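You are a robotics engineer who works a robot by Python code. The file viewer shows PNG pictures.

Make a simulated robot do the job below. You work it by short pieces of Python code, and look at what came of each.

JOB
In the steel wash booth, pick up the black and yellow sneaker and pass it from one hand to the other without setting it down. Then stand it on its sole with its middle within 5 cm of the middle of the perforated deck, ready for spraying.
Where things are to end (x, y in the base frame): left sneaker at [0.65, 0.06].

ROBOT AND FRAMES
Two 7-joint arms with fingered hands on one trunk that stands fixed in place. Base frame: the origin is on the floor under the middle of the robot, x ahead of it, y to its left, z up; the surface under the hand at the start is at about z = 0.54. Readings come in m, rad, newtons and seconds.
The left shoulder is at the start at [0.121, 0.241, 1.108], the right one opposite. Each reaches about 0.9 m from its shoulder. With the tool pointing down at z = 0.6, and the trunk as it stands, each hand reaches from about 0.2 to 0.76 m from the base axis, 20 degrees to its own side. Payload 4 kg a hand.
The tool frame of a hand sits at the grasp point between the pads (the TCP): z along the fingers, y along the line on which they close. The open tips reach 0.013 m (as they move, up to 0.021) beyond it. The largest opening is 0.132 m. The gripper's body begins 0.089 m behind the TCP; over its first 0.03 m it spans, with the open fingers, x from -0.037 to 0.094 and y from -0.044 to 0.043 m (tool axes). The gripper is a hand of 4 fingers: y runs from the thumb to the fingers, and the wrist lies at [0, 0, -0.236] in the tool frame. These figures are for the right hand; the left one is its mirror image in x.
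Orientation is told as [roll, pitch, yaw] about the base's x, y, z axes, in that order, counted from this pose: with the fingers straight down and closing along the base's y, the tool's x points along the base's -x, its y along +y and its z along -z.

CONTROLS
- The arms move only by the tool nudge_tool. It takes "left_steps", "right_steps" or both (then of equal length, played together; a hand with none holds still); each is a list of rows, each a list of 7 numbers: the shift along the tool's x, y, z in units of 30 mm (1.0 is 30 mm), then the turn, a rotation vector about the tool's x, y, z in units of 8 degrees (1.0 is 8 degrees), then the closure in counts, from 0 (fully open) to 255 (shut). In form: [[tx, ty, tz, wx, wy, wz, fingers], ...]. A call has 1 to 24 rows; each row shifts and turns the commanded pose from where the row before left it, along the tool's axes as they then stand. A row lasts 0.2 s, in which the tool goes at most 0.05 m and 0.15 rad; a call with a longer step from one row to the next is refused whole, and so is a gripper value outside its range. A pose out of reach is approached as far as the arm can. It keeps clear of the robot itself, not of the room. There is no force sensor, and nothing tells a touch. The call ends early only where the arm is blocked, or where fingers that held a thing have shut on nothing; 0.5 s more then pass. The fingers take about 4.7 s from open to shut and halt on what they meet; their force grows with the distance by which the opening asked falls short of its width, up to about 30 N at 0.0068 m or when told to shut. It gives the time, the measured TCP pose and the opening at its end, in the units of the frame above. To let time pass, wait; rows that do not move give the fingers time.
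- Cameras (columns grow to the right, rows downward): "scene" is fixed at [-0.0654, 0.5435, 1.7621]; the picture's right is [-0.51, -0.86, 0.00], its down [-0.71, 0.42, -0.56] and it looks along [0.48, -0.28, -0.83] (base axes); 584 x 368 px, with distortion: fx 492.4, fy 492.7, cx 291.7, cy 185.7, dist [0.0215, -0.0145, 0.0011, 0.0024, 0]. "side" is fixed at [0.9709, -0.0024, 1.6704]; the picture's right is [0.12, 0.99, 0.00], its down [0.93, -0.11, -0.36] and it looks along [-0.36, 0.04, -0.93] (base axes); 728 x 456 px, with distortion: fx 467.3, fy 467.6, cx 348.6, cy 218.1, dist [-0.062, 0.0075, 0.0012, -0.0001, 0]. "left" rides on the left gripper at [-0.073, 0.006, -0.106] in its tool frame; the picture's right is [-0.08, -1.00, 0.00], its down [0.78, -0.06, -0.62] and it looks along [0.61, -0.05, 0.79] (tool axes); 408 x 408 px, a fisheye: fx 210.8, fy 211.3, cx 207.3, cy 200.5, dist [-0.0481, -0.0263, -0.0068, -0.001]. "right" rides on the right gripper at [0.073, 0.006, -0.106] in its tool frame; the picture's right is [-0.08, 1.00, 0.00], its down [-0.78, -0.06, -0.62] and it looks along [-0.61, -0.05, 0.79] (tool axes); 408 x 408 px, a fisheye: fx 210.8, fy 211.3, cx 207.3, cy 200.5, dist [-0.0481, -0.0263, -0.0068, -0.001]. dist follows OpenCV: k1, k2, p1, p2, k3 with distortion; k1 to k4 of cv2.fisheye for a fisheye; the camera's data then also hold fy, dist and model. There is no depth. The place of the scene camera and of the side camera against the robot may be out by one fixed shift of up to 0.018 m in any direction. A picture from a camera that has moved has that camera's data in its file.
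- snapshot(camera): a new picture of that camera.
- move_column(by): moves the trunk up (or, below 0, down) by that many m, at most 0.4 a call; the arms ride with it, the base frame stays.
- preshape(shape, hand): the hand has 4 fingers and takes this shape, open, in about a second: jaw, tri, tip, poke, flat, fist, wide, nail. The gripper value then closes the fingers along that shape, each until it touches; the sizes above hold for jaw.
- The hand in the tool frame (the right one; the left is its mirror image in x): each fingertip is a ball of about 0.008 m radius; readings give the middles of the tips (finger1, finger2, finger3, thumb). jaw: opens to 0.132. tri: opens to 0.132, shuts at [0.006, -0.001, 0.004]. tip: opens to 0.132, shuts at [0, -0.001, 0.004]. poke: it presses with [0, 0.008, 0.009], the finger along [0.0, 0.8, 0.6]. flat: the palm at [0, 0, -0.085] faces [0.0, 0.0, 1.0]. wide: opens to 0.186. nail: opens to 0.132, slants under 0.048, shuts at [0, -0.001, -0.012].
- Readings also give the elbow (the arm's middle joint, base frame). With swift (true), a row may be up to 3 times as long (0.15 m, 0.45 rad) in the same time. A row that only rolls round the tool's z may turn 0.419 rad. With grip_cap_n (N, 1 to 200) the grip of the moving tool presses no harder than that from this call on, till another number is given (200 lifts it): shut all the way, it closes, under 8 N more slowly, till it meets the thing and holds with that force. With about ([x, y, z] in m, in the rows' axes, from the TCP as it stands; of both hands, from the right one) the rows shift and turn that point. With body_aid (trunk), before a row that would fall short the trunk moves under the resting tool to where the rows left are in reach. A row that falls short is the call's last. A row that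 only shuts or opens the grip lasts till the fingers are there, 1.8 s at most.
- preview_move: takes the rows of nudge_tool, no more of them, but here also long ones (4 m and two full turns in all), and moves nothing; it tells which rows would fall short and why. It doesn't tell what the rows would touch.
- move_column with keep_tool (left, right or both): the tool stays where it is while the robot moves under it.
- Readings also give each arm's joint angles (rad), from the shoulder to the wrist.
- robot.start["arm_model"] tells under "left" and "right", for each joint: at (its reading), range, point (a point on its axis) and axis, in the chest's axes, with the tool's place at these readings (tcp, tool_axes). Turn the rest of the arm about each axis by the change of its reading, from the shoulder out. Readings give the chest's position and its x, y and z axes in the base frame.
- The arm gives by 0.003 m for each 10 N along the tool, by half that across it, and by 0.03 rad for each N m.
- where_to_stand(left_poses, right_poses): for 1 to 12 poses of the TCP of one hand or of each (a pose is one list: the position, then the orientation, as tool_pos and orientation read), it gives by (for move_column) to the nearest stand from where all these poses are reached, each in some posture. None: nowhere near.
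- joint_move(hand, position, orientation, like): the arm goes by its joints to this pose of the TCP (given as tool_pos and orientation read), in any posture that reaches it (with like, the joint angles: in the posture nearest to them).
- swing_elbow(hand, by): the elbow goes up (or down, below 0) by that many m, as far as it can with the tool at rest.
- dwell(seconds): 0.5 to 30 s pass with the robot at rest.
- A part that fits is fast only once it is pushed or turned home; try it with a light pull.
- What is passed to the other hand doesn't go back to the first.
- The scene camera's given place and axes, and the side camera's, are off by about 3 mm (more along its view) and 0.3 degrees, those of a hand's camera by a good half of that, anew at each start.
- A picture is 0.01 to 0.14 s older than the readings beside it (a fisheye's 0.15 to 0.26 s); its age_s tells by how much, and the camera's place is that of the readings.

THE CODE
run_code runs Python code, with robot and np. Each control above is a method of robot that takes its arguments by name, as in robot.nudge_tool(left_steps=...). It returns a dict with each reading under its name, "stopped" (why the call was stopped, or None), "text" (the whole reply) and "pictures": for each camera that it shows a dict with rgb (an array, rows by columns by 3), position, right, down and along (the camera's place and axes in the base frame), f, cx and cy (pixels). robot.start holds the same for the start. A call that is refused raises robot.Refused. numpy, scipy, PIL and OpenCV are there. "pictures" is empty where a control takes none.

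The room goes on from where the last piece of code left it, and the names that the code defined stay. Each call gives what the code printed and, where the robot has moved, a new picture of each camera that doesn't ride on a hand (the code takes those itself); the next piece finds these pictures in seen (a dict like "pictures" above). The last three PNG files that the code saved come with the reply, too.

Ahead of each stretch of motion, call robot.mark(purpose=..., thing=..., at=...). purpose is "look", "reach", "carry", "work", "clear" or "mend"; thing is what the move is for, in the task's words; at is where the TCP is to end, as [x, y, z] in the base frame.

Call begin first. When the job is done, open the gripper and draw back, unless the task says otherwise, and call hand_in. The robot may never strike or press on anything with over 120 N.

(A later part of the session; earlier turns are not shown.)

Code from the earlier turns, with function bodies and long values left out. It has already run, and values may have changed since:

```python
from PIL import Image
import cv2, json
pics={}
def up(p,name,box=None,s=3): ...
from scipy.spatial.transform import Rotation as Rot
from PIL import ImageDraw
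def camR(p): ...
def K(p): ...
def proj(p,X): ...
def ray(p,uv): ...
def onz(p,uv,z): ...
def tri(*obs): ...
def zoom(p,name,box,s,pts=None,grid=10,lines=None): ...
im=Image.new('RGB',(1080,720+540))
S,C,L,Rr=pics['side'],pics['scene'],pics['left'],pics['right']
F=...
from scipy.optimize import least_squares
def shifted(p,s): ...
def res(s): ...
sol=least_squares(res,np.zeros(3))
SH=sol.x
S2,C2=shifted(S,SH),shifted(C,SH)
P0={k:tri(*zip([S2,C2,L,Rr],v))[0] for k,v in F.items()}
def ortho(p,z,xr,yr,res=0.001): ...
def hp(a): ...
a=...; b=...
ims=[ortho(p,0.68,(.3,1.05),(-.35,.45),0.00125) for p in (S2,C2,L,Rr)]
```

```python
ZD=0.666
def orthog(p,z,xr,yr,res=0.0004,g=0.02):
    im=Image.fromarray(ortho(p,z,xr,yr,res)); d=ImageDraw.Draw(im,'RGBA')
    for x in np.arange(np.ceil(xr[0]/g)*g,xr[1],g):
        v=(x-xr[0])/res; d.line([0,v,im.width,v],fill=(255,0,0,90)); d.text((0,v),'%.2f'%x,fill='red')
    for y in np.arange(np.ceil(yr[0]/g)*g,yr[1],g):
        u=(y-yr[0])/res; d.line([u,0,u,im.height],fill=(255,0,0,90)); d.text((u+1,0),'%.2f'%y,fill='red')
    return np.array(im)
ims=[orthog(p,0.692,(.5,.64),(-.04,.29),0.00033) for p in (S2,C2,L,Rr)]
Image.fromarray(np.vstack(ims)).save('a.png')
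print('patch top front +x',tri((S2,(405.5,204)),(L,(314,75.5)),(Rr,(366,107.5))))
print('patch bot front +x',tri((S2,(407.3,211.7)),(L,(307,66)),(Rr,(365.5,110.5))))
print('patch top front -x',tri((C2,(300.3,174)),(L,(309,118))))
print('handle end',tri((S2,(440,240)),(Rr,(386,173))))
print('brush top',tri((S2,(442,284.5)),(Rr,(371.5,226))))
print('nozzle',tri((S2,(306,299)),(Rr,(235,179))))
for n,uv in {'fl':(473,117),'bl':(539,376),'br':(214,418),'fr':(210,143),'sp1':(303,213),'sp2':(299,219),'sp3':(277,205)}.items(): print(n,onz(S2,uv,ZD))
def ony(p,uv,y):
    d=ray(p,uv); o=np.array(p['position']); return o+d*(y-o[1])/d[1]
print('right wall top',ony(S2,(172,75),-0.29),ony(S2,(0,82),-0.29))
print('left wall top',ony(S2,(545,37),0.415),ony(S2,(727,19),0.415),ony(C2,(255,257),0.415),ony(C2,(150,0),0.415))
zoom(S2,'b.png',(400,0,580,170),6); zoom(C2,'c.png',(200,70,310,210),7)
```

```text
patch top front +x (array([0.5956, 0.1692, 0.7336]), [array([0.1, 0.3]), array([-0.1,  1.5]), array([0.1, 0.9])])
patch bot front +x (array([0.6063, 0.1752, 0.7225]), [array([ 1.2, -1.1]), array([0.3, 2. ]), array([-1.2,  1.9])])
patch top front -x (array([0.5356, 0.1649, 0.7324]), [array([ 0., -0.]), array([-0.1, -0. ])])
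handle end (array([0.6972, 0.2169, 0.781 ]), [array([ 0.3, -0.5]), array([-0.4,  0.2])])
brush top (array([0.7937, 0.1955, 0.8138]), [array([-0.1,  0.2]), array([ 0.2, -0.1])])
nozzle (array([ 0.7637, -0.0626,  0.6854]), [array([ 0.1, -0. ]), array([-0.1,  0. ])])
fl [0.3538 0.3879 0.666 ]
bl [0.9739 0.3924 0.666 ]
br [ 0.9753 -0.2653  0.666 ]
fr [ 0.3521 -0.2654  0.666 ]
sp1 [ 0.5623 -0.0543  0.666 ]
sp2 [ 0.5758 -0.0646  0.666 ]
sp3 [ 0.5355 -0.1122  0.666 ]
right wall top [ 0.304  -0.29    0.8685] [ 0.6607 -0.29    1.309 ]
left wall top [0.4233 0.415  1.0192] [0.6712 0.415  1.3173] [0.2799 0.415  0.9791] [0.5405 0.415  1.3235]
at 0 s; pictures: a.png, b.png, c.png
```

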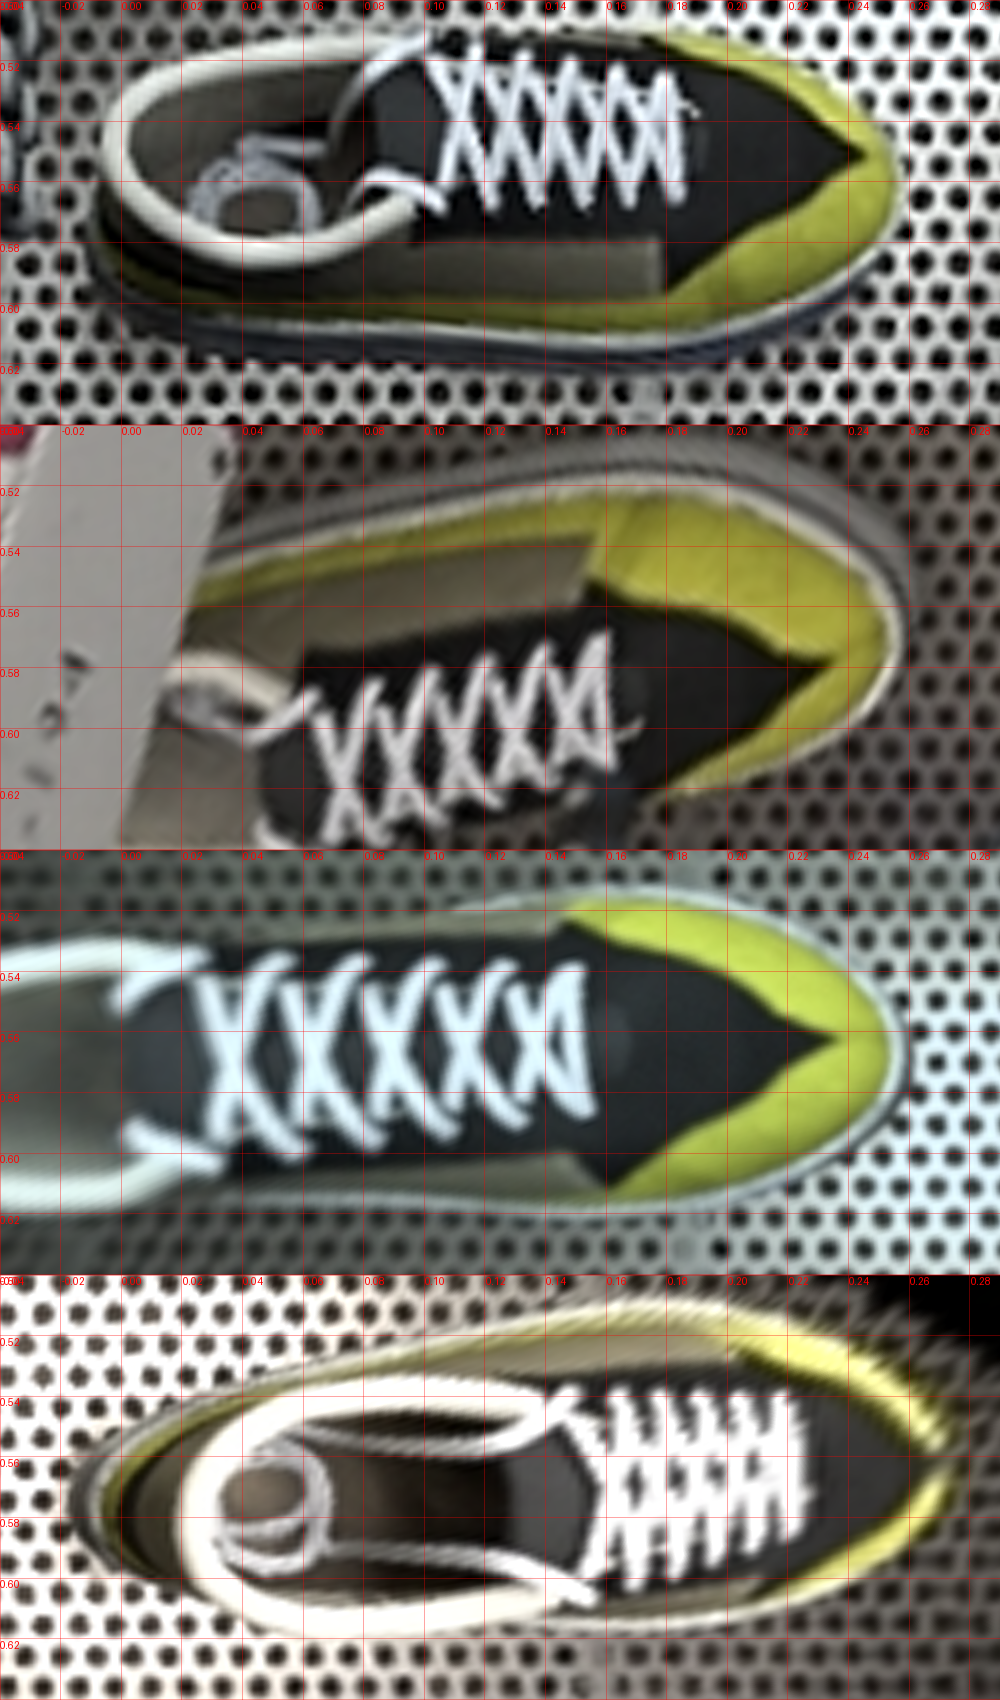

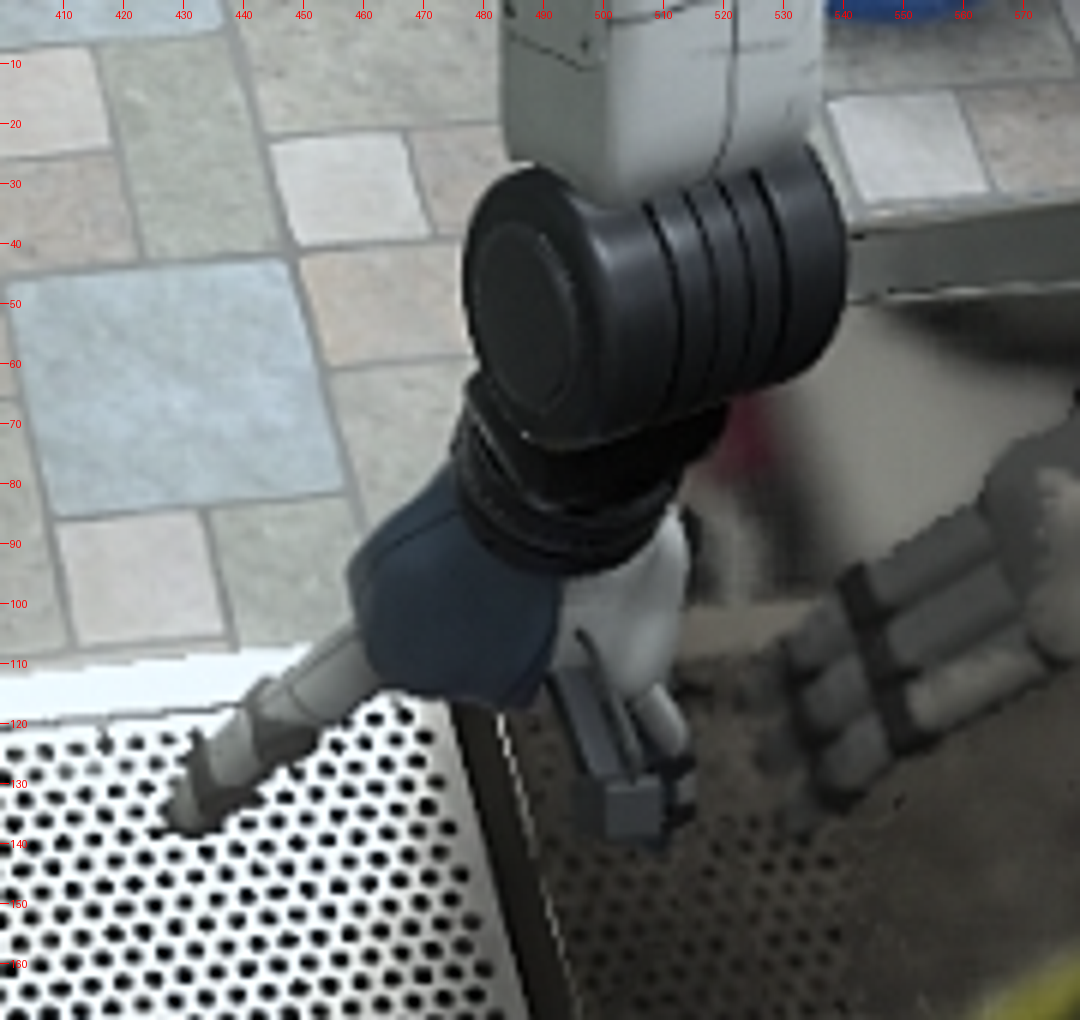

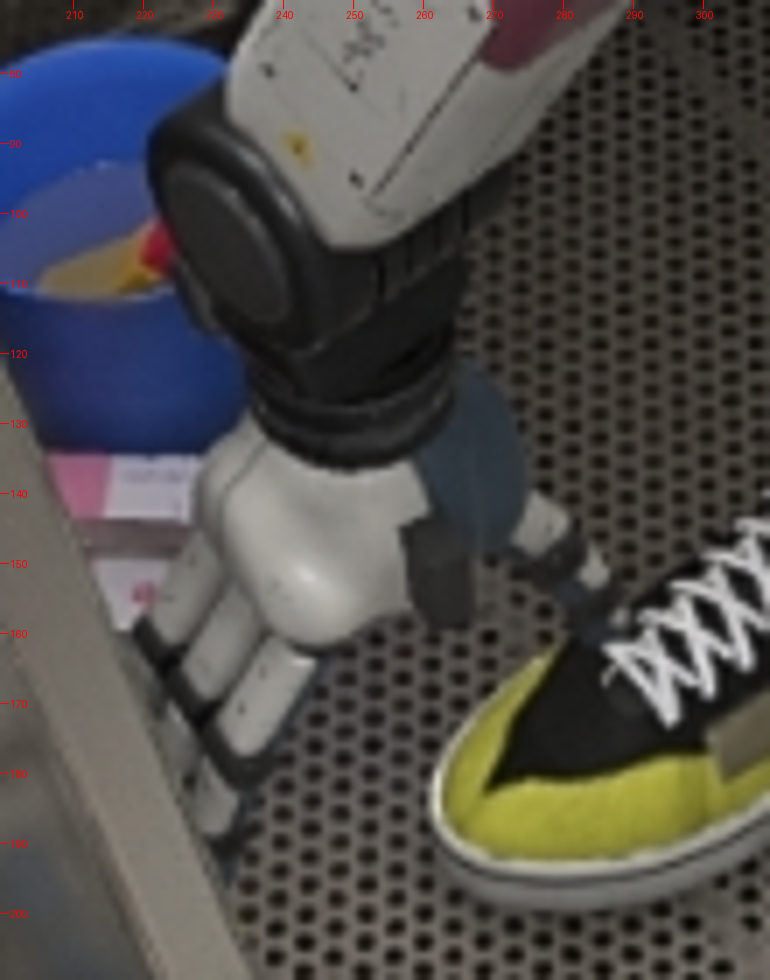

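```python
R0=np.diag([-1.,1,-1])
def o2R(o): return Rot.from_euler('xyz',o).as_matrix()@R0
def R2o(R): return Rot.from_matrix(R@R0.T).as_euler('xyz')
def Rx(d): return Rot.from_euler('x',d,degrees=True).as_matrix()
def Ry(d): return Rot.from_euler('y',d,degrees=True).as_matrix()
def Rz(d): return Rot.from_euler('z',d,degrees=True).as_matrix()
st=robot.start
def pose(h,r=None):
    r=r or st; return np.array(r[h+'_tool_pos'],float),o2R(r[h+'_orientation'])
AM=robot.start['arm_model']
def fk(h,q,r=None):
    r=r or st; m=AM[h]; T=np.eye(4); pts=[]
    for i in range(7):
        a=np.array(m['axis'][i]);p=np.array(m['point'][i]); pts.append((T@np.r_[p,1])[:3])
        Rm=Rot.from_rotvec(a/np.linalg.norm(a)*(q[i]-m['at'][i])).as_matrix(); M=np.eye(4);M[:3,:3]=Rm;M[:3,3]=p-Rm@p; T=T@M
    Cc=np.array(r['chest axes']).T; c=np.array(r['chest position'])
    return c+Cc@(T@np.r_[m['tcp'],1])[:3], Cc@T[:3,:3]@np.array(m['tool_axes']).T, np.array([c+Cc@p for p in pts])
print(fk('left',st['left_joint angles']))
def ik(h,p,R,q0,ey=None):
    q0=np.array(q0)
    def f(q):
        pp,RR,pts=fk(h,q); e=list((pp-p)*100)+list(Rot.from_matrix(RR@R.T).as_rotvec()*30)+list(0.05*(q-q0))
        if ey is not None: e.append((pts[3][1]-ey)*30)
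        return e
    s=least_squares(f,q0); return s.x,fk(h,s.x)[2][3]
YAW=3.3
for tilt in (10,15,20):
    RL=Rz(YAW)@Rx(-tilt)@Rz(90); RRt=Rz(YAW)@Rx(tilt)@Rz(90)
    q0=np.array(st['left_joint angles']);q0[6]+=1.6
    for ey in (0.15,0.2,0.25,0.3,0.35):
        print(tilt,ey,ik('left',[.565,.165,.70],RL,q0,ey), ik('left',[.60,.10,.82],RL,q0,ey)[0][6])
    q0=np.array(st['right_joint angles']);q0[6]-=1.6
    print('R',ik('right',[.60,.0,.84],RRt,q0),ik('right',[.65,.0,.718],RRt,q0))
print(RL[:,2],RRt[:,2])
```

```text
(array([0.5096, 0.297 , 0.8776]), array([[-1.    ,  0.002 ,  0.0002],
       [ 0.002 ,  1.    ,  0.0003],
       [-0.0002,  0.0003, -1.    ]]), array([[0.1208, 0.1701, 1.1085],
       [0.1208, 0.2411, 1.1085],
       [0.1778, 0.2439, 1.1942],
       [0.3358, 0.2553, 1.3774],
       [0.4095, 0.2706, 1.3029],
       [0.5096, 0.2969, 1.114 ],
       [0.5096, 0.2969, 1.059 ]]))
10 0.15 (array([ 3.9245, -2.9069,  0.9057,  0.2078, -3.8912,  2.3399,  6.3281]), array([0.3009, 0.1845, 0.8203])) 6.056001040543342
10 0.2 (array([ 3.9021, -2.9652,  0.2835,  0.1815, -3.3349,  2.3236,  6.2442]), array([0.3036, 0.1892, 0.8211])) 5.870171027898666
10 0.25 (array([ 3.9608, -2.9313,  1.1864,  0.1417, -4.1804,  2.3808,  6.3129]), array([0.3061, 0.1969, 0.8214])) 5.826829485830451
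10 0.3 (array([ 3.9852, -2.9499,  1.5488,  0.1012, -4.5536,  2.4086,  6.2956]), array([0.3046, 0.2055, 0.8192])) 5.785907909731996
10 0.35 (array([ 3.8974, -3.0046, -0.0094,  0.1839, -3.0771,  2.3206,  6.2076]), array([0.3036, 0.1939, 0.8203])) 5.747799743117156
R (array([ 1.0552, -0.4614, -1.0832,  0.1841, -2.1337, -2.3305, -3.3556]), array([ 0.3341, -0.1126,  0.8706])) (array([ 0.9583, -0.4054, -1.1352,  0.1841, -2.0751, -2.2306, -3.2908]), array([ 0.3156, -0.1313,  0.8465]))
15 0.15 (array([ 3.9123, -2.9016,  0.6006,  0.1975, -3.5139,  2.3226,  6.3568]), array([0.302 , 0.1762, 0.8227])) 6.072099012629331
15 0.2 (array([ 3.9082, -2.9347,  0.2964,  0.1788, -3.2426,  2.3251,  6.3145]), array([0.3045, 0.1792, 0.8236])) 5.91540294652037
15 0.25 (array([ 3.9826, -2.9018,  1.4344,  0.1317, -4.3087,  2.3926,  6.3958]), array([0.3056, 0.1888, 0.8224])) 6.142404774438062
15 0.3 (array([ 3.9901, -2.9234,  1.5528,  0.094 , -4.446 ,  2.4051,  6.3719]), array([0.3054, 0.1964, 0.821 ])) 5.831864630527844
15 0.35 (array([ 3.9903, -2.9452,  1.5627,  0.0574, -4.4793,  2.4094,  6.3445]), array([0.3056, 0.2039, 0.8201])) 5.793550741609712
R (array([ 1.056 , -0.491 , -1.0905,  0.1841, -2.0255, -2.3377, -3.2974]), array([ 0.3317, -0.1033,  0.8737])) (array([ 0.9628, -0.4332, -1.0849,  0.184 , -2.0161, -2.2387, -3.2213]), array([ 0.3135, -0.1217,  0.8492]))
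20 0.15 (array([ 3.9139, -2.8875,  0.4305,  0.1907, -3.2579,  2.3156,  6.4008]), array([0.3037, 0.1671, 0.826 ])) 6.133140093112561
20 0.2 (array([ 3.927 , -2.8886,  0.5379,  0.1702, -3.357 ,  2.3277,  6.412 ]), array([0.3065, 0.1702, 0.827 ])) 6.2358740078268164
20 0.25 (array([ 3.9955, -2.8758,  1.5263,  0.1233, -4.2878,  2.389 ,  6.4717]), array([0.3062, 0.1802, 0.8245])) 6.195694678162488
20 0.3 (array([ 3.9972, -2.8975,  1.556 ,  0.0863, -4.3385,  2.3975,  6.4467]), array([0.3066, 0.1876, 0.8233])) 5.882247404269526
20 0.35 (array([ 0.8558, -0.2221, -1.5658,  0.0495, -1.2388, -2.4039,  3.279 ]), array([0.3067, 0.195 , 0.822 ])) 5.843640106894532
R (array([ 4.0729, -2.6524,  0.5474,  0.1841, -0.5186, -2.2233, -3.2948]), array([ 0.3297, -0.094 ,  0.8775])) (array([ 0.9681, -0.462 , -1.0565,  0.184 , -1.9321, -2.2406, -3.1483]), array([ 0.3119, -0.112 ,  0.8527]))
[-0.0197  0.3415  0.9397] [ 0.0197 -0.3415  0.9397]
at 0 s; pictures: none, as the robot has not moved
```

```python
for tilt in (10,15,20):
    RL=Rz(YAW)@Rx(-tilt)@Rz(90)@R0; RRt=Rz(YAW)@Rx(tilt)@Rz(90)@R0
    q0=np.array(st['left_joint angles']);q0[6]+=1.6
    for ey in (0.15,0.2,0.25,0.3,0.35):
        print(tilt,ey,ik('left',[.565,.165,.70],RL,q0,ey), ik('left',[.60,.10,.82],RL,q0,ey)[0][6])
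    q0=np.array(st['right_joint angles']);q0[6]-=1.6
    print('R',ik('right',[.60,.0,.84],RRt,q0),ik('right',[.65,.0,.718],RRt,q0))
print(RL[:,2],RRt[:,2])
```

```text
10 0.15 (array([ 2.2785, -0.2831, -0.1684,  1.7214,  1.1208, -0.4917,  2.3352]), array([0.4343, 0.15  , 1.2186])) 2.952375338183812
10 0.2 (array([ 2.2934, -0.1208, -0.0124,  1.7214,  0.7482, -0.3496,  2.5906]), array([0.4417, 0.2   , 1.2271])) 3.2521135416033853
10 0.25 (array([ 2.2835,  0.0382,  0.1368,  1.7215,  0.1255, -0.2747,  3.101 ]), array([0.4449, 0.25  , 1.2252])) 3.5922126479158685
10 0.3 (array([ 2.2483,  0.1982,  0.2946,  1.7216, -0.5859, -0.3167,  3.6974]), array([0.4439, 0.2999, 1.2127])) 3.8939695667302385
10 0.35 (array([ 2.178 ,  0.3637,  0.482 ,  1.7217, -1.0602, -0.4596,  4.0439]), array([0.4379, 0.3499, 1.1878])) 4.115421004648908
R (array([ 2.4899, -0.1656,  0.4104,  1.5091, -0.1077, -0.6595, -2.744 ]), array([ 0.4073, -0.1729,  1.287 ])) (array([ 2.1087, -0.2083,  0.3283,  1.1339, -0.1535, -0.6655, -2.8001]), array([ 0.4508, -0.1609,  1.166 ]))
15 0.15 (array([ 2.2534, -0.2888, -0.2352,  1.7234,  1.2991, -0.6082,  2.161 ]), array([0.4368, 0.15  , 1.2111])) 2.7327975522579573
15 0.2 (array([ 2.2794, -0.1264, -0.0757,  1.7234,  1.0404, -0.4451,  2.2983]), array([0.4433, 0.2   , 1.2227])) 2.9843496298712457
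15 0.25 (array([ 2.2796,  0.0327,  0.0734,  1.7234,  0.6147, -0.3176,  2.6104]), array([0.4454, 0.25  , 1.2237])) 3.3222327406476886
15 0.3 (array([ 2.2552,  0.1926,  0.2276,  1.7235, -0.0859, -0.2701,  3.1974]), array([0.4433, 0.3   , 1.2145])) 3.6793486319964277
15 0.35 (array([ 2.1991,  0.3576,  0.4057,  1.7236, -0.771 , -0.3507,  3.7601]), array([0.4364, 0.3499, 1.1935])) 3.9685305192885747
R (array([ 2.4685, -0.0843,  0.4438,  1.5381, -0.1007, -0.6166, -2.7976]), array([ 0.4144, -0.1995,  1.2837])) (array([ 2.0953, -0.133 ,  0.383 ,  1.1616, -0.1375, -0.6286, -2.8724]), array([ 0.4561, -0.1846,  1.1633]))
20 0.15 (array([ 2.2192, -0.2946, -0.3037,  1.7185,  1.4223, -0.7373,  2.0457]), array([0.44  , 0.15  , 1.2008])) 2.54735323398002
20 0.2 (array([ 2.2566, -0.1319, -0.1388,  1.7185,  1.2217, -0.5633,  2.1185]), array([0.4457, 0.2   , 1.2155])) 2.738631720163754
20 0.25 (array([ 2.2667,  0.0273,  0.0119,  1.7185,  0.9314, -0.4117,  2.2923]), array([0.4469, 0.25  , 1.2194])) 3.0309651186141853
20 0.3 (array([ 2.2525,  0.1872,  0.1646,  1.7186,  0.4311, -0.301 ,  2.6786]), array([0.4437, 0.3   , 1.2132])) 3.407934562113919
20 0.35 (array([ 2.2088,  0.352 ,  0.3364,  1.7187, -0.3246, -0.2907,  3.315 ]), array([0.4358, 0.35  , 1.1958])) 3.7707674196934207
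R (array([ 2.44  , -0.001 ,  0.4805,  1.5617, -0.0959, -0.5811, -2.8534]), array([ 0.4209, -0.227 ,  1.2769])) (array([ 2.0726, -0.0566,  0.4412,  1.1804, -0.1229, -0.6029, -2.9481]), array([ 0.4603, -0.209 ,  1.1571]))
[ 0.0197 -0.3415 -0.9397] [-0.0197  0.3415 -0.9397]
at 0 s; pictures: none, as the robot has not moved
```

```python
from scipy.spatial.transform import Slerp
def rows_from(p0,Rr0,poses,g):
    rows=[];p,R=p0,Rr0
    for i,(p1,R1) in enumerate(poses):
        t=R.T@(np.array(p1)-p)/0.03; w=Rot.from_matrix(R.T@R1).as_rotvec()/np.radians(8)
        rows.append([float(x) for x in (*t,*w,g[i] if hasattr(g,'__len__') else g)]); p,R=np.array(p1),R1
    return rows
def prof(n,a=0.25):
    t=(np.arange(n)+.5)/n; v=np.minimum(1,np.minimum(t,1-t)/a); return np.cumsum(v)/v.sum()
def bez(P,s):
    P=[np.array(p,float) for p in P]
    while len(P)>1: P=[(1-s)*a+s*b for a,b in zip(P,P[1:])]
    return P[0]
def path(A,B,n,via=[],a=0.25):
    sl=Slerp([0,1],Rot.from_matrix([A[1],B[1]]))
    return [(bez([A[0],*via,B[0]],s),sl(min(1,s)).as_matrix()) for s in prof(n,a)]
def back(P,d): return (P[0]-d*P[1][:,2],P[1])
def T_(P):
    T=np.eye(4);T[:3,:3]=P[1];T[:3,3]=P[0];return T
def P_(T): return (T[:3,3].copy(),T[:3,:3].copy())
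GL=(np.array([.565,.163,.699]),Rz(3)@Rx(-19)@Rz(90)@R0)
GR0=(np.array([.571,.066,.717]),Rz(3)@Rx(13)@Rz(90)@R0)
HL=(np.array([.58,.135,.81]),Rz(-10)@GL[1])
M=T_(HL)@np.linalg.inv(T_(GL)); HR=P_(M@T_(GR0)); print(HR[0])
PL,PR=pose('left'),pose('right')
FR=(np.array([.648,.0,.717]),Rz(-5)@GR0[1])
OL=(HL[0]+[-.03,.09,.13],HL[1])
lp=[back(GL,.1),GL,HL,HL,back(HL,.1),OL]; rp=[PR,PR,back(HR,.1),HR,HR,FR]
r=robot.preview_move(left_steps=rows_from(*PL,lp,0),right_steps=rows_from(*PR,rp,0)); print(r)
lp=path(PL,back(GL,.1),16)
r=robot.preview_move(left_steps=rows_from(*PL,lp,0)); print(r)
print(np.round(rows_from(*PL,lp,0),2))
```

```text
[0.5691 0.0384 0.828 ]
{'stopped': None, 'text': 'every row is in reach\nleft fingertips at the last pose, as now bent (base frame): [[0.479, 0.256, 0.928], [0.477, 0.234, 0.935], [0.474, 0.213, 0.943], [0.625, 0.216, 0.936]]\nright fingertips at the last pose, as now bent (base frame): [[0.573, -0.018, 0.706], [0.574, 0.004, 0.711], [0.574, 0.026, 0.716], [0.722, -0.001, 0.712]]', 'every row is in reach': '', 'left fingertips at the last pose, as now bent (base frame)': [[0.479, 0.256, 0.928], [0.477, 0.234, 0.935], [0.474, 0.213, 0.943], [0.625, 0.216, 0.936]], 'right fingertips at the last pose, as now bent (base frame)': [[0.573, -0.018, 0.706], [0.574, 0.004, 0.711], [0.574, 0.026, 0.716], [0.722, -0.001, 0.712]], 'pictures': {}}
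{'stopped': None, 'text': 'every row is in reach\nleft fingertips at the last pose, as now bent (base frame): [[0.488, 0.214, 0.781], [0.489, 0.192, 0.789], [0.491, 0.17, 0.796], [0.639, 0.2, 0.789]]', 'every row is in reach': '', 'left fingertips at the last pose, as now bent (base frame)': [[0.488, 0.214, 0.781], [0.489, 0.192, 0.789], [0.491, 0.17, 0.796], [0.639, 0.2, 0.789]], 'pictures': {}}
[[-0.02 -0.03  0.03  0.02  0.02 -0.12  0.  ]
 [-0.05 -0.1   0.09  0.06  0.06 -0.36  0.  ]
 [-0.08 -0.18  0.15  0.1   0.1  -0.6   0.  ]
 [-0.1  -0.25  0.21  0.14  0.13 -0.84  0.  ]
 [-0.08 -0.3   0.24  0.16  0.15 -0.96  0.  ]
 [-0.05 -0.3   0.25  0.16  0.15 -0.96  0.  ]
 [-0.01 -0.3   0.25  0.16  0.15 -0.96  0.  ]
 [ 0.02 -0.29  0.26  0.16  0.15 -0.96  0.  ]
 [ 0.06 -0.28  0.27  0.16  0.15 -0.96  0.  ]
 [ 0.09 -0.27  0.28  0.16  0.15 -0.96  0.  ]
 [ 0.11 -0.25  0.28  0.16  0.15 -0.96  0.  ]
 [ 0.14 -0.22  0.29  0.16  0.15 -0.96  0.  ]
 [ 0.14 -0.17  0.26  0.14  0.13 -0.84  0.  ]
 [ 0.11 -0.11  0.19  0.1   0.1  -0.6   0.  ]
 [ 0.07 -0.06  0.12  0.06  0.06 -0.36  0.  ]
 [ 0.02 -0.02  0.04  0.02  0.02 -0.12  0.  ]]
at 0 s; pictures: scene, side
```

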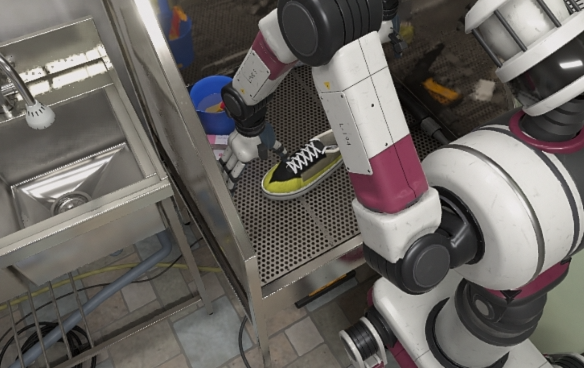

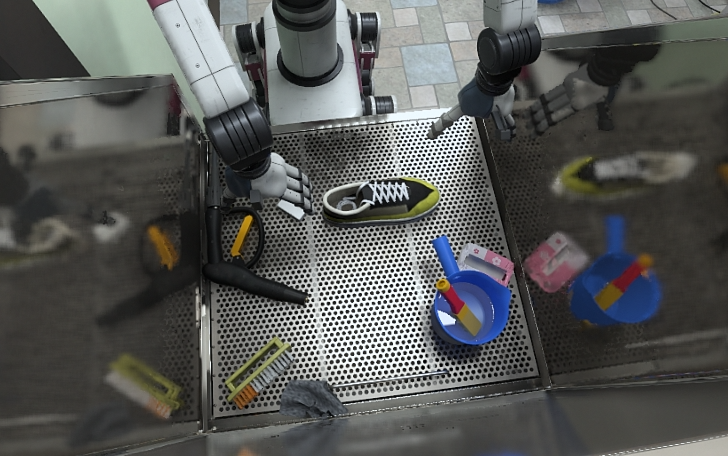

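```python
robot.mark(purpose='reach',thing='black and yellow sneaker',at=GL[0].tolist())
lp=path(PL,back(GL,.085),16)
st=robot.nudge_tool(left_steps=rows_from(*PL,lp,0)); print(st['text']); print(back(GL,.085)[0],R2o(GL[1]))
L1=robot.snapshot(camera='left')['pictures']['left']
OUT=np.array([(.576,-.012),(.556,0),(.543,.02),(.533,.06),(.525,.10),(.517,.14),(.514,.17),(.517,.20),(.53,.235),(.545,.252),(.565,.257),(.585,.25),(.6,.23),(.611,.20),(.616,.17),(.615,.14),(.612,.10),(.609,.06),(.606,.02),(.596,0),(.576,-.012)]); OUT=np.c_[OUT,np.full(len(OUT),.693)]
zoom(L1,'a.png',(0,0,408,408),3,grid=20,pts=list(P0.values()),lines=[OUT])
```

```text
time: 3.5
left_tool_pos: [0.5631, 0.1918, 0.7794]
left_orientation: [0.0, 0.337, 1.621]
left_width: 0.1315
left_shape: jaw
left_fingertips: [[-0.023, 0.0746, 0.0051], [0.0006, 0.0732, 0.0049], [0.0224, 0.0736, 0.0056], [0.0004, -0.077, 0.0037]]
left_joint angles: [2.477, -0.038, -0.115, 1.827, 0.932, -0.574, 2.311]
left_elbow: [0.4182, 0.2309, 1.2854]
right_tool_pos: [0.6294, -0.1027, 0.906]
right_orientation: [0.0, 0.0, -0.001]
right_width: 0.132
right_shape: jaw
right_fingertips: [[0.0229, 0.0736, 0.0049], [0.0002, 0.074, 0.0047], [-0.0229, 0.0739, 0.0047], [0.001, -0.0756, 0.0043]]
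right_joint angles: [2.62, -0.105, 0.288, 1.485, -0.176, -0.866, -1.18]
right_elbow: [0.3849, -0.1954, 1.325]
left joints allow a turn about the tool's z of: [6.283, -0.873]
trunk travel left (down, up): [-0.124, 0.227]
chest position: [0.1014, -0.0003, 1.114]
chest axes: [[0.9612, 0.0, -0.2757], [0.0, 1.0, 0.0002], [0.2757, -0.0002, 0.9612]]
[0.5636 0.1906 0.7794] [0.     0.3316 1.6232]
at 4 s; pictures: scene, side, a.png
```

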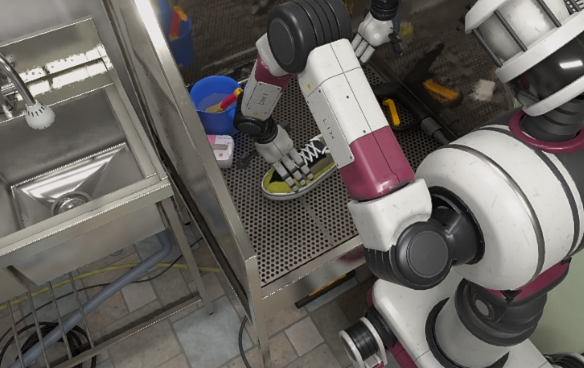

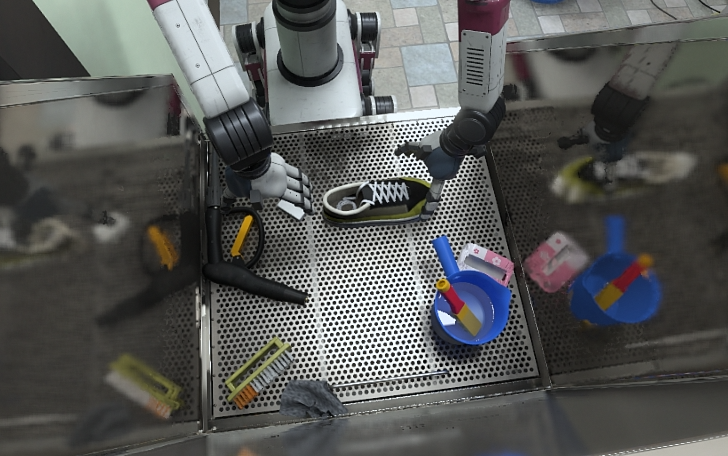

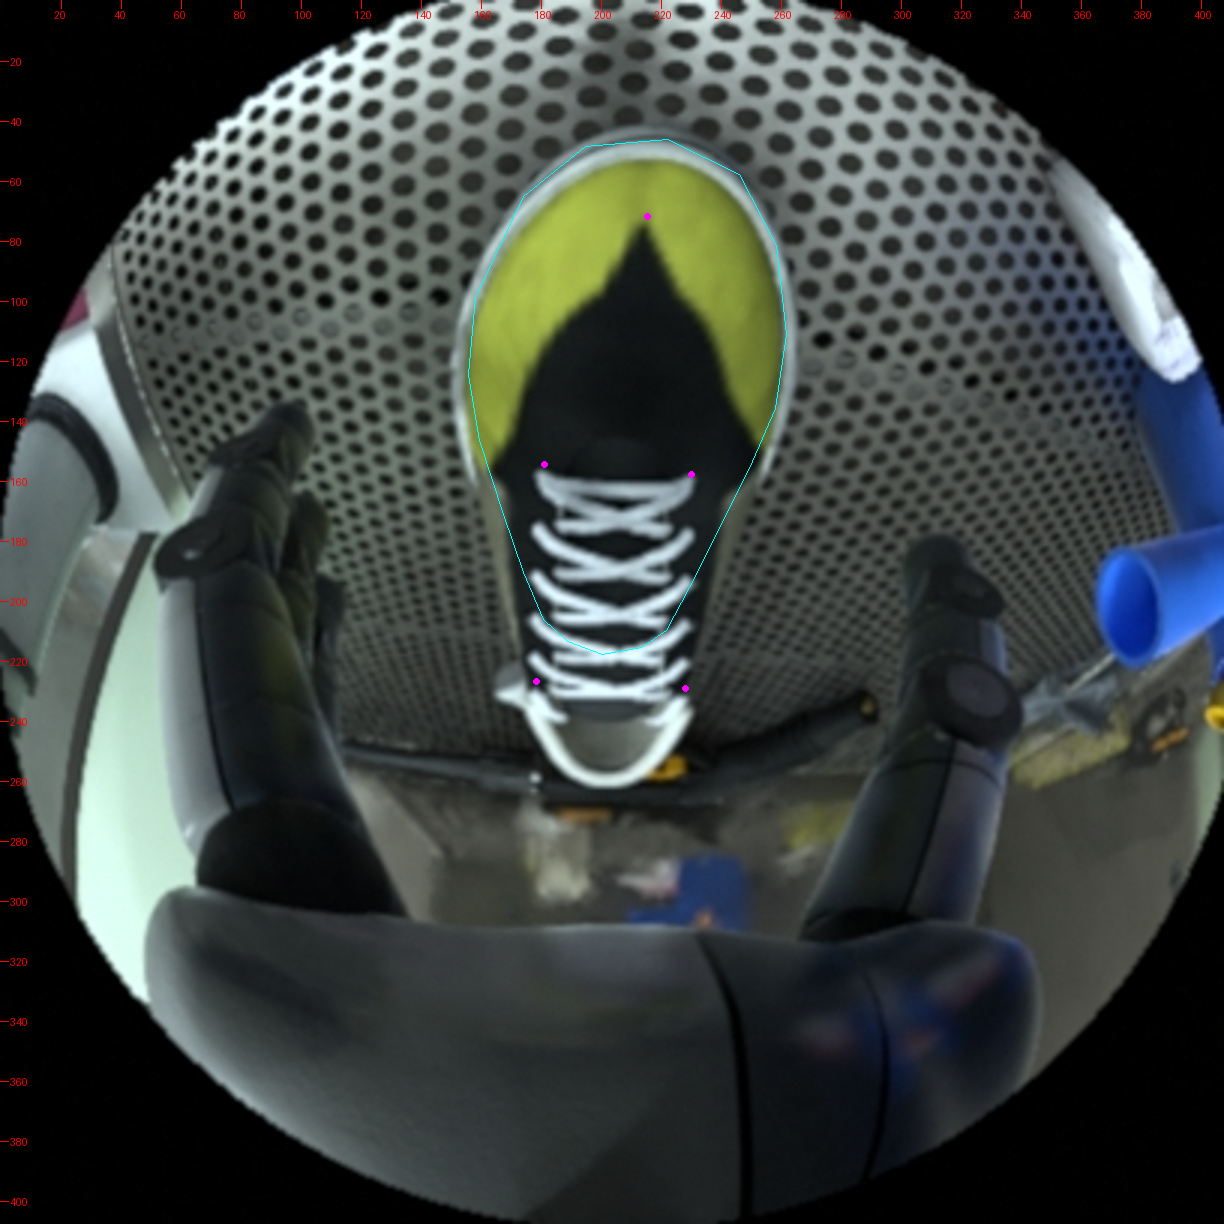

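```python
CL=lp[-1]
GL=(np.array([.564,.163,.700]),GL[1])
lp=path(CL,GL,7,a=0.35)
rows=rows_from(*CL,lp,0)+[[0,0,0,0,0,0,255]]
st=robot.nudge_tool(left_steps=rows); CL=GL; print(st['text'])
L2=robot.snapshot(camera='left')['pictures']['left']; R2=robot.snapshot(camera='right')['pictures']['right']
zoom(L2,'a.png',(0,0,408,408),2.5,grid=20,pts=list(P0.values()),lines=[OUT])
zoom(R2,'b.png',(240,20,408,150),6)
```

```text
time: 7.5
left_tool_pos: [0.5645, 0.1657, 0.6993]
left_orientation: [0.001, 0.334, 1.62]
left_width: 0.0959
left_shape: jaw
left_fingertips: [[-0.0234, 0.0559, 0.0057], [0.0, 0.0566, 0.0049], [0.0236, 0.0558, 0.0048], [0.0004, -0.0587, 0.0039]]
left_joint angles: [2.269, -0.026, -0.028, 1.714, 0.997, -0.447, 2.258]
left_elbow: [0.447, 0.2364, 1.2192]
right_tool_pos: [0.6295, -0.1026, 0.9058]
right_orientation: [0.0, 0.0, -0.001]
right_width: 0.132
right_shape: jaw
right_fingertips: [[0.0229, 0.0736, 0.0049], [0.0002, 0.074, 0.0047], [-0.0229, 0.0739, 0.0047], [0.001, -0.0756, 0.0043]]
right_joint angles: [2.62, -0.105, 0.286, 1.485, -0.176, -0.866, -1.18]
right_elbow: [0.3849, -0.1954, 1.325]
left joints allow a turn about the tool's z of: [6.283, -0.873]
trunk travel left (down, up): [-0.124, 0.227]
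chest position: [0.1017, -0.0001, 1.1139]
chest axes: [[0.9612, 0.0, -0.276], [0.0, 1.0, 0.0], [0.276, 0.0, 0.9612]]
at 8 s; pictures: scene, side, a.png, b.png
```

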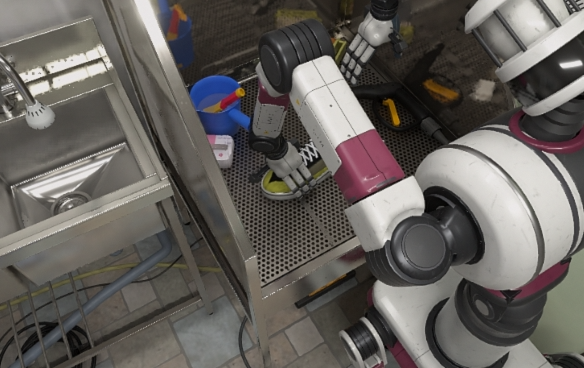

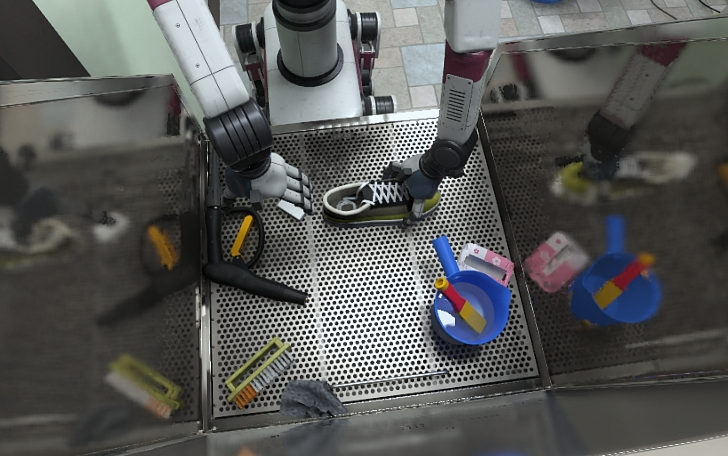

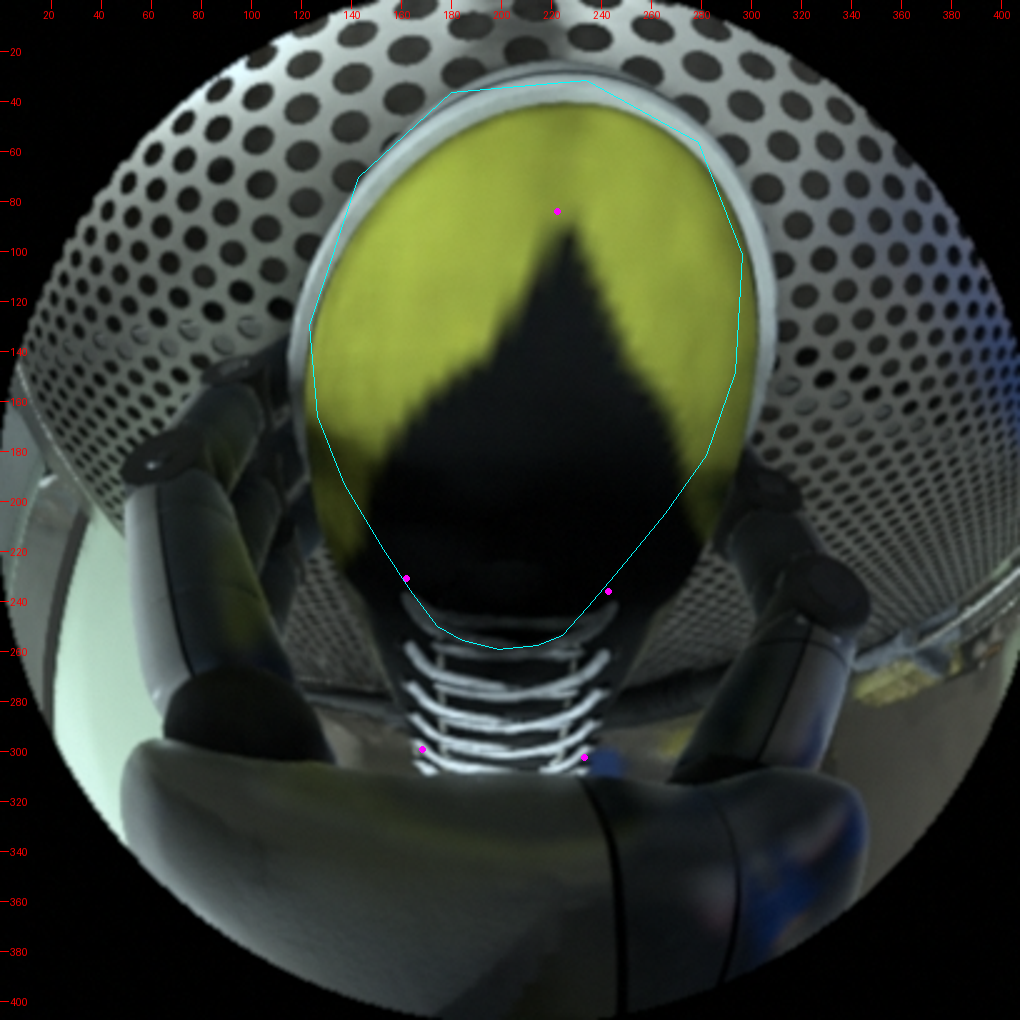

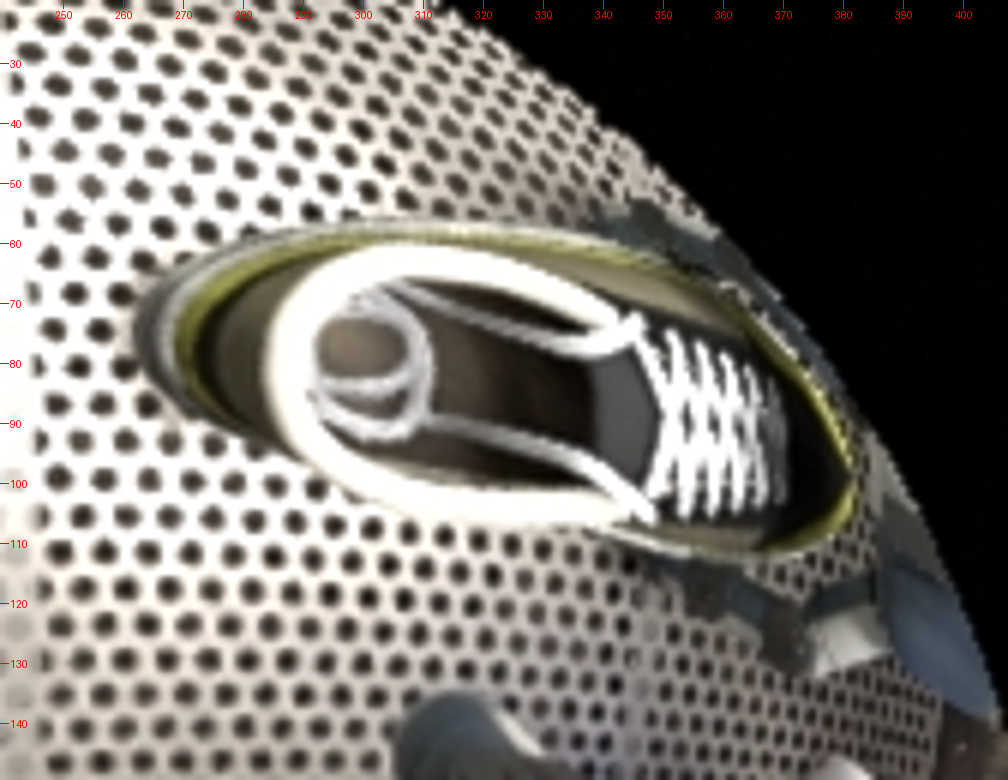

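```python
GLm=pose('left')
robot.mark(purpose='carry',thing='black and yellow sneaker',at=HL[0].tolist())
U=(GLm[0]+[0,0,.035],GLm[1])
st=robot.nudge_tool(left_steps=rows_from(*GLm,path(GLm,U,4,a=0.5),255)); print(st['text'])
L3=robot.snapshot(camera='left')['pictures']['left']; R3=robot.snapshot(camera='right')['pictures']['right']
def tf(M,X): X=np.atleast_2d(X); return X@M[:3,:3].T+M[:3,3]
P0['heel']=np.array([.578,-.003,.763]); PTS=np.array(list(P0.values()))
M=T_(pose('left'))@np.linalg.inv(T_(GLm))
zoom(L3,'a.png',(0,0,408,408),2.5,grid=20,pts=tf(M,PTS),lines=[tf(M,OUT)])
zoom(R3,'b.png',(240,20,408,150),6,pts=tf(M,PTS),lines=[tf(M,OUT)])
```

```text
time: 8.7
left_tool_pos: [0.5657, 0.1649, 0.7338]
left_orientation: [-0.001, 0.33, 1.62]
left_width: 0.0953
left_shape: jaw
left_fingertips: [[-0.0234, 0.0559, 0.0057], [0.0, 0.0566, 0.0049], [0.0236, 0.0558, 0.0048], [0.0004, -0.0587, 0.0039]]
left_joint angles: [2.361, -0.056, -0.049, 1.768, 0.981, -0.487, 2.299]
left_elbow: [0.4354, 0.224, 1.2477]
right_tool_pos: [0.6296, -0.1025, 0.9058]
right_orientation: [0.0, 0.0, -0.001]
right_width: 0.132
right_shape: jaw
right_fingertips: [[0.0229, 0.0736, 0.0049], [0.0002, 0.074, 0.0047], [-0.0229, 0.0739, 0.0047], [0.001, -0.0756, 0.0043]]
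right_joint angles: [2.62, -0.105, 0.288, 1.485, -0.176, -0.866, -1.18]
right_elbow: [0.3849, -0.1954, 1.325]
left joints allow a turn about the tool's z of: [6.283, -0.873]
trunk travel left (down, up): [-0.124, 0.227]
chest position: [0.1017, -0.0001, 1.1139]
chest axes: [[0.9611, 0.0, -0.2761], [0.0, 1.0, 0.0], [0.2761, 0.0, 0.9611]]
at 9 s; pictures: scene, side, a.png, b.png
```

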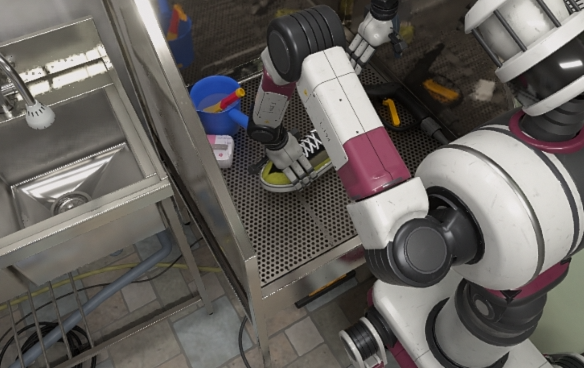

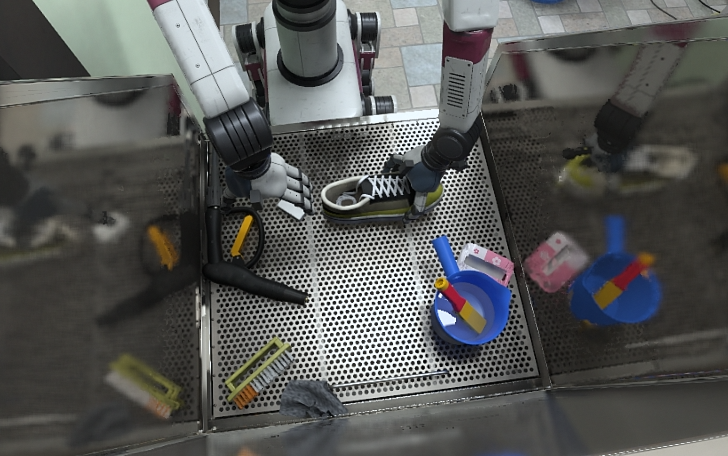

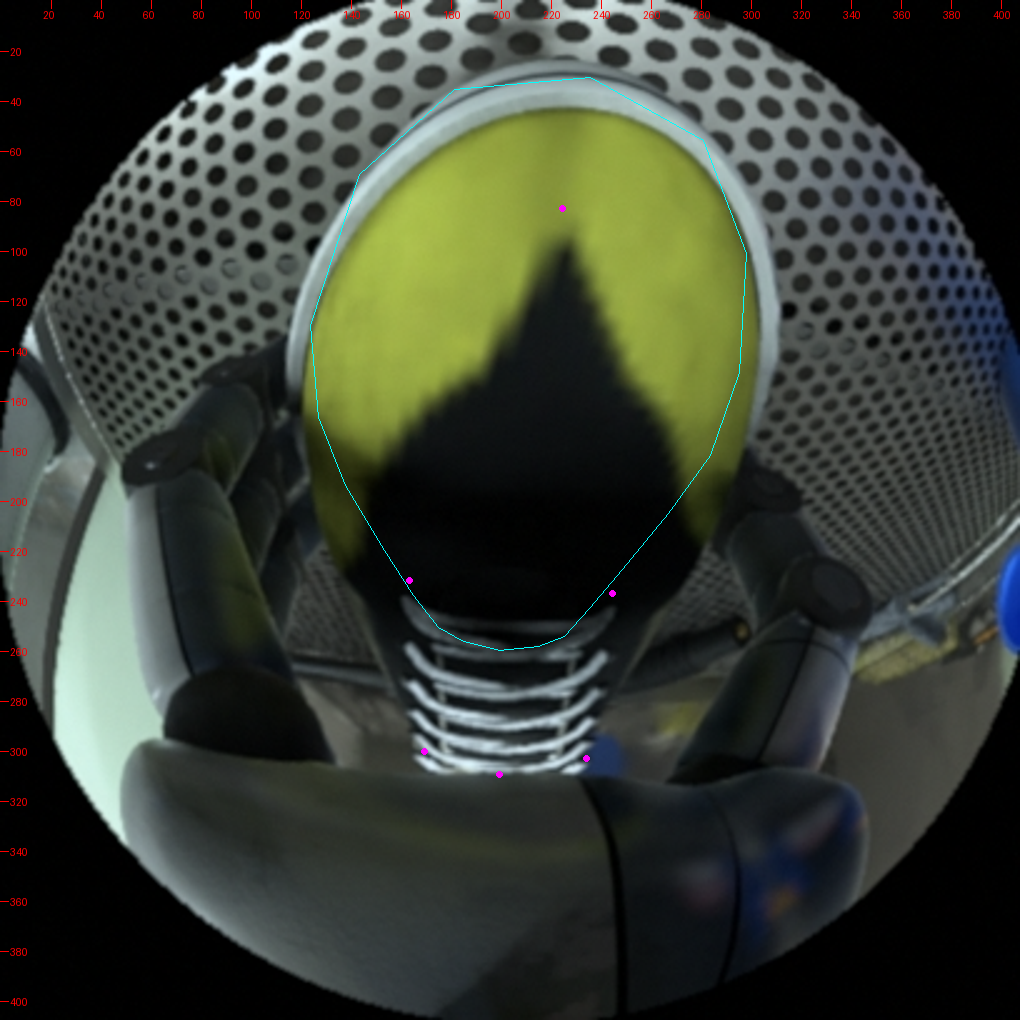

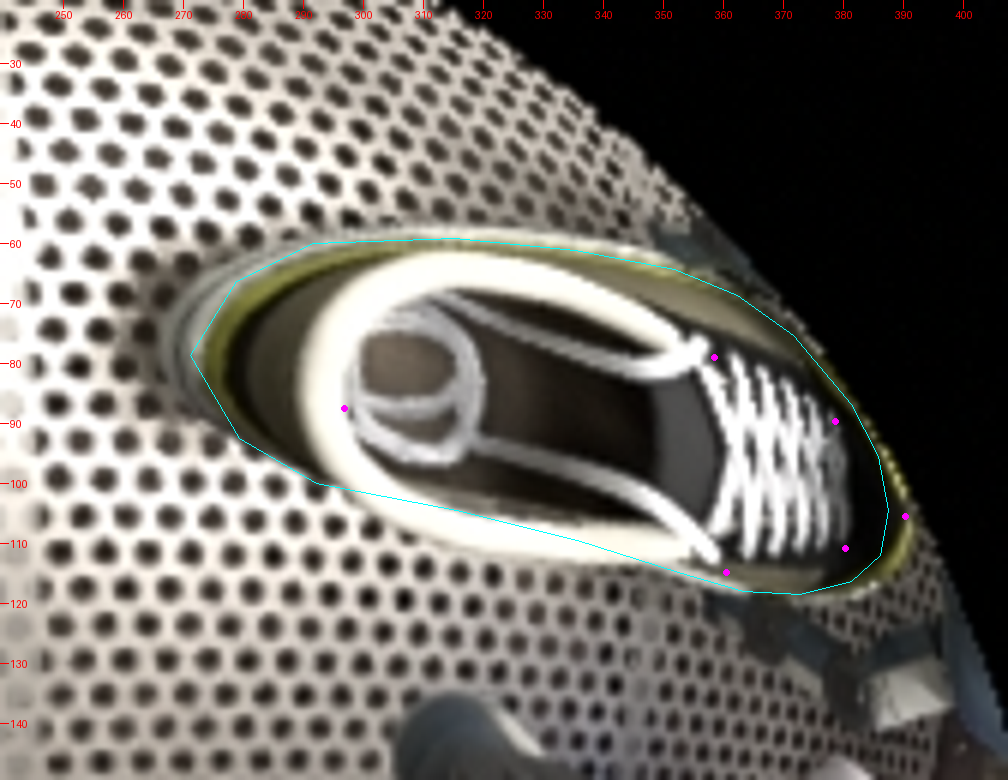

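```python
PL,PR=pose('left'),pose('right')
M=T_(HL)@np.linalg.inv(T_(GLm)); HR=P_(M@T_(GR0))
pre=back(HR,.09)
robot.mark(purpose='carry',thing='black and yellow sneaker, to the right hand',at=HL[0].tolist())
lp=path(PL,HL,15); rp=path(PR,pre,15,via=[[.59,-.04,.94]],a=0.22)
lr,rr=rows_from(*PL,lp,255),rows_from(*PR,rp,0)
pv=robot.preview_move(left_steps=lr,right_steps=rr); print(pv['text'])
if pv['text'].startswith('every row'):
    st=robot.nudge_tool(left_steps=lr,right_steps=rr); print(st['text'])
def snap(c): return robot.snapshot(camera=c)['pictures'][c]
L4,R4,S4,C4=snap('left'),snap('right'),shifted(snap('side'),SH),shifted(snap('scene'),SH)
M=T_(pose('left'))@np.linalg.inv(T_(GLm))
zoom(L4,'a.png',(0,0,408,408),2.5,grid=20,pts=tf(M,PTS),lines=[tf(M,OUT)])
zoom(R4,'b.png',(0,0,408,408),3,grid=20,pts=tf(M,PTS),lines=[tf(M,OUT)])
zoom(S4,'c.png',(230,90,490,250),5,pts=tf(M,PTS),lines=[tf(M,OUT)])
```

```text
every row is in reach
left fingertips at the last pose, as now bent (base frame): [[0.525, 0.162, 0.799], [0.522, 0.14, 0.806], [0.52, 0.118, 0.814], [0.636, 0.127, 0.807]]
right fingertips at the last pose, as now bent (base frame): [[0.49, 0.003, 0.904], [0.493, 0.025, 0.909], [0.496, 0.048, 0.915], [0.641, 0.008, 0.911]]
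time: 12.0
left_tool_pos: [0.5793, 0.1359, 0.8104]
left_orientation: [0.002, 0.336, 1.458]
left_width: 0.0953
left_shape: jaw
left_fingertips: [[-0.0234, 0.0559, 0.0057], [0.0, 0.0566, 0.0049], [0.0236, 0.0558, 0.0048], [0.0004, -0.0587, 0.0039]]
left_joint angles: [2.513, -0.178, -0.086, 1.733, 0.853, -0.71, 2.395]
left_elbow: [0.4052, 0.1829, 1.29]
right_tool_pos: [0.5648, 0.0161, 0.9145]
right_orientation: [0.002, -0.225, 1.454]
right_width: 0.132
right_shape: jaw
right_fingertips: [[0.0229, 0.0736, 0.0049], [0.0002, 0.074, 0.0047], [-0.0229, 0.0739, 0.0047], [0.001, -0.0756, 0.0043]]
right_joint angles: [2.569, 0.08, 0.728, 1.689, -0.592, -0.73, -2.138]
right_elbow: [0.3955, -0.2465, 1.3187]
left joints allow a turn about the tool's z of: [6.283, -0.698]
right joints allow a turn about the tool's z of: [2.269, -1.222]
trunk travel left (down, up): [-0.124, 0.227]
chest position: [0.1017, 0.0002, 1.1139]
chest axes: [[0.9612, -0.0001, -0.276], [0.0, 1.0, -0.0003], [0.276, 0.0003, 0.9612]]
at 12 s; pictures: scene, side, a.png, b.png, c.png
```

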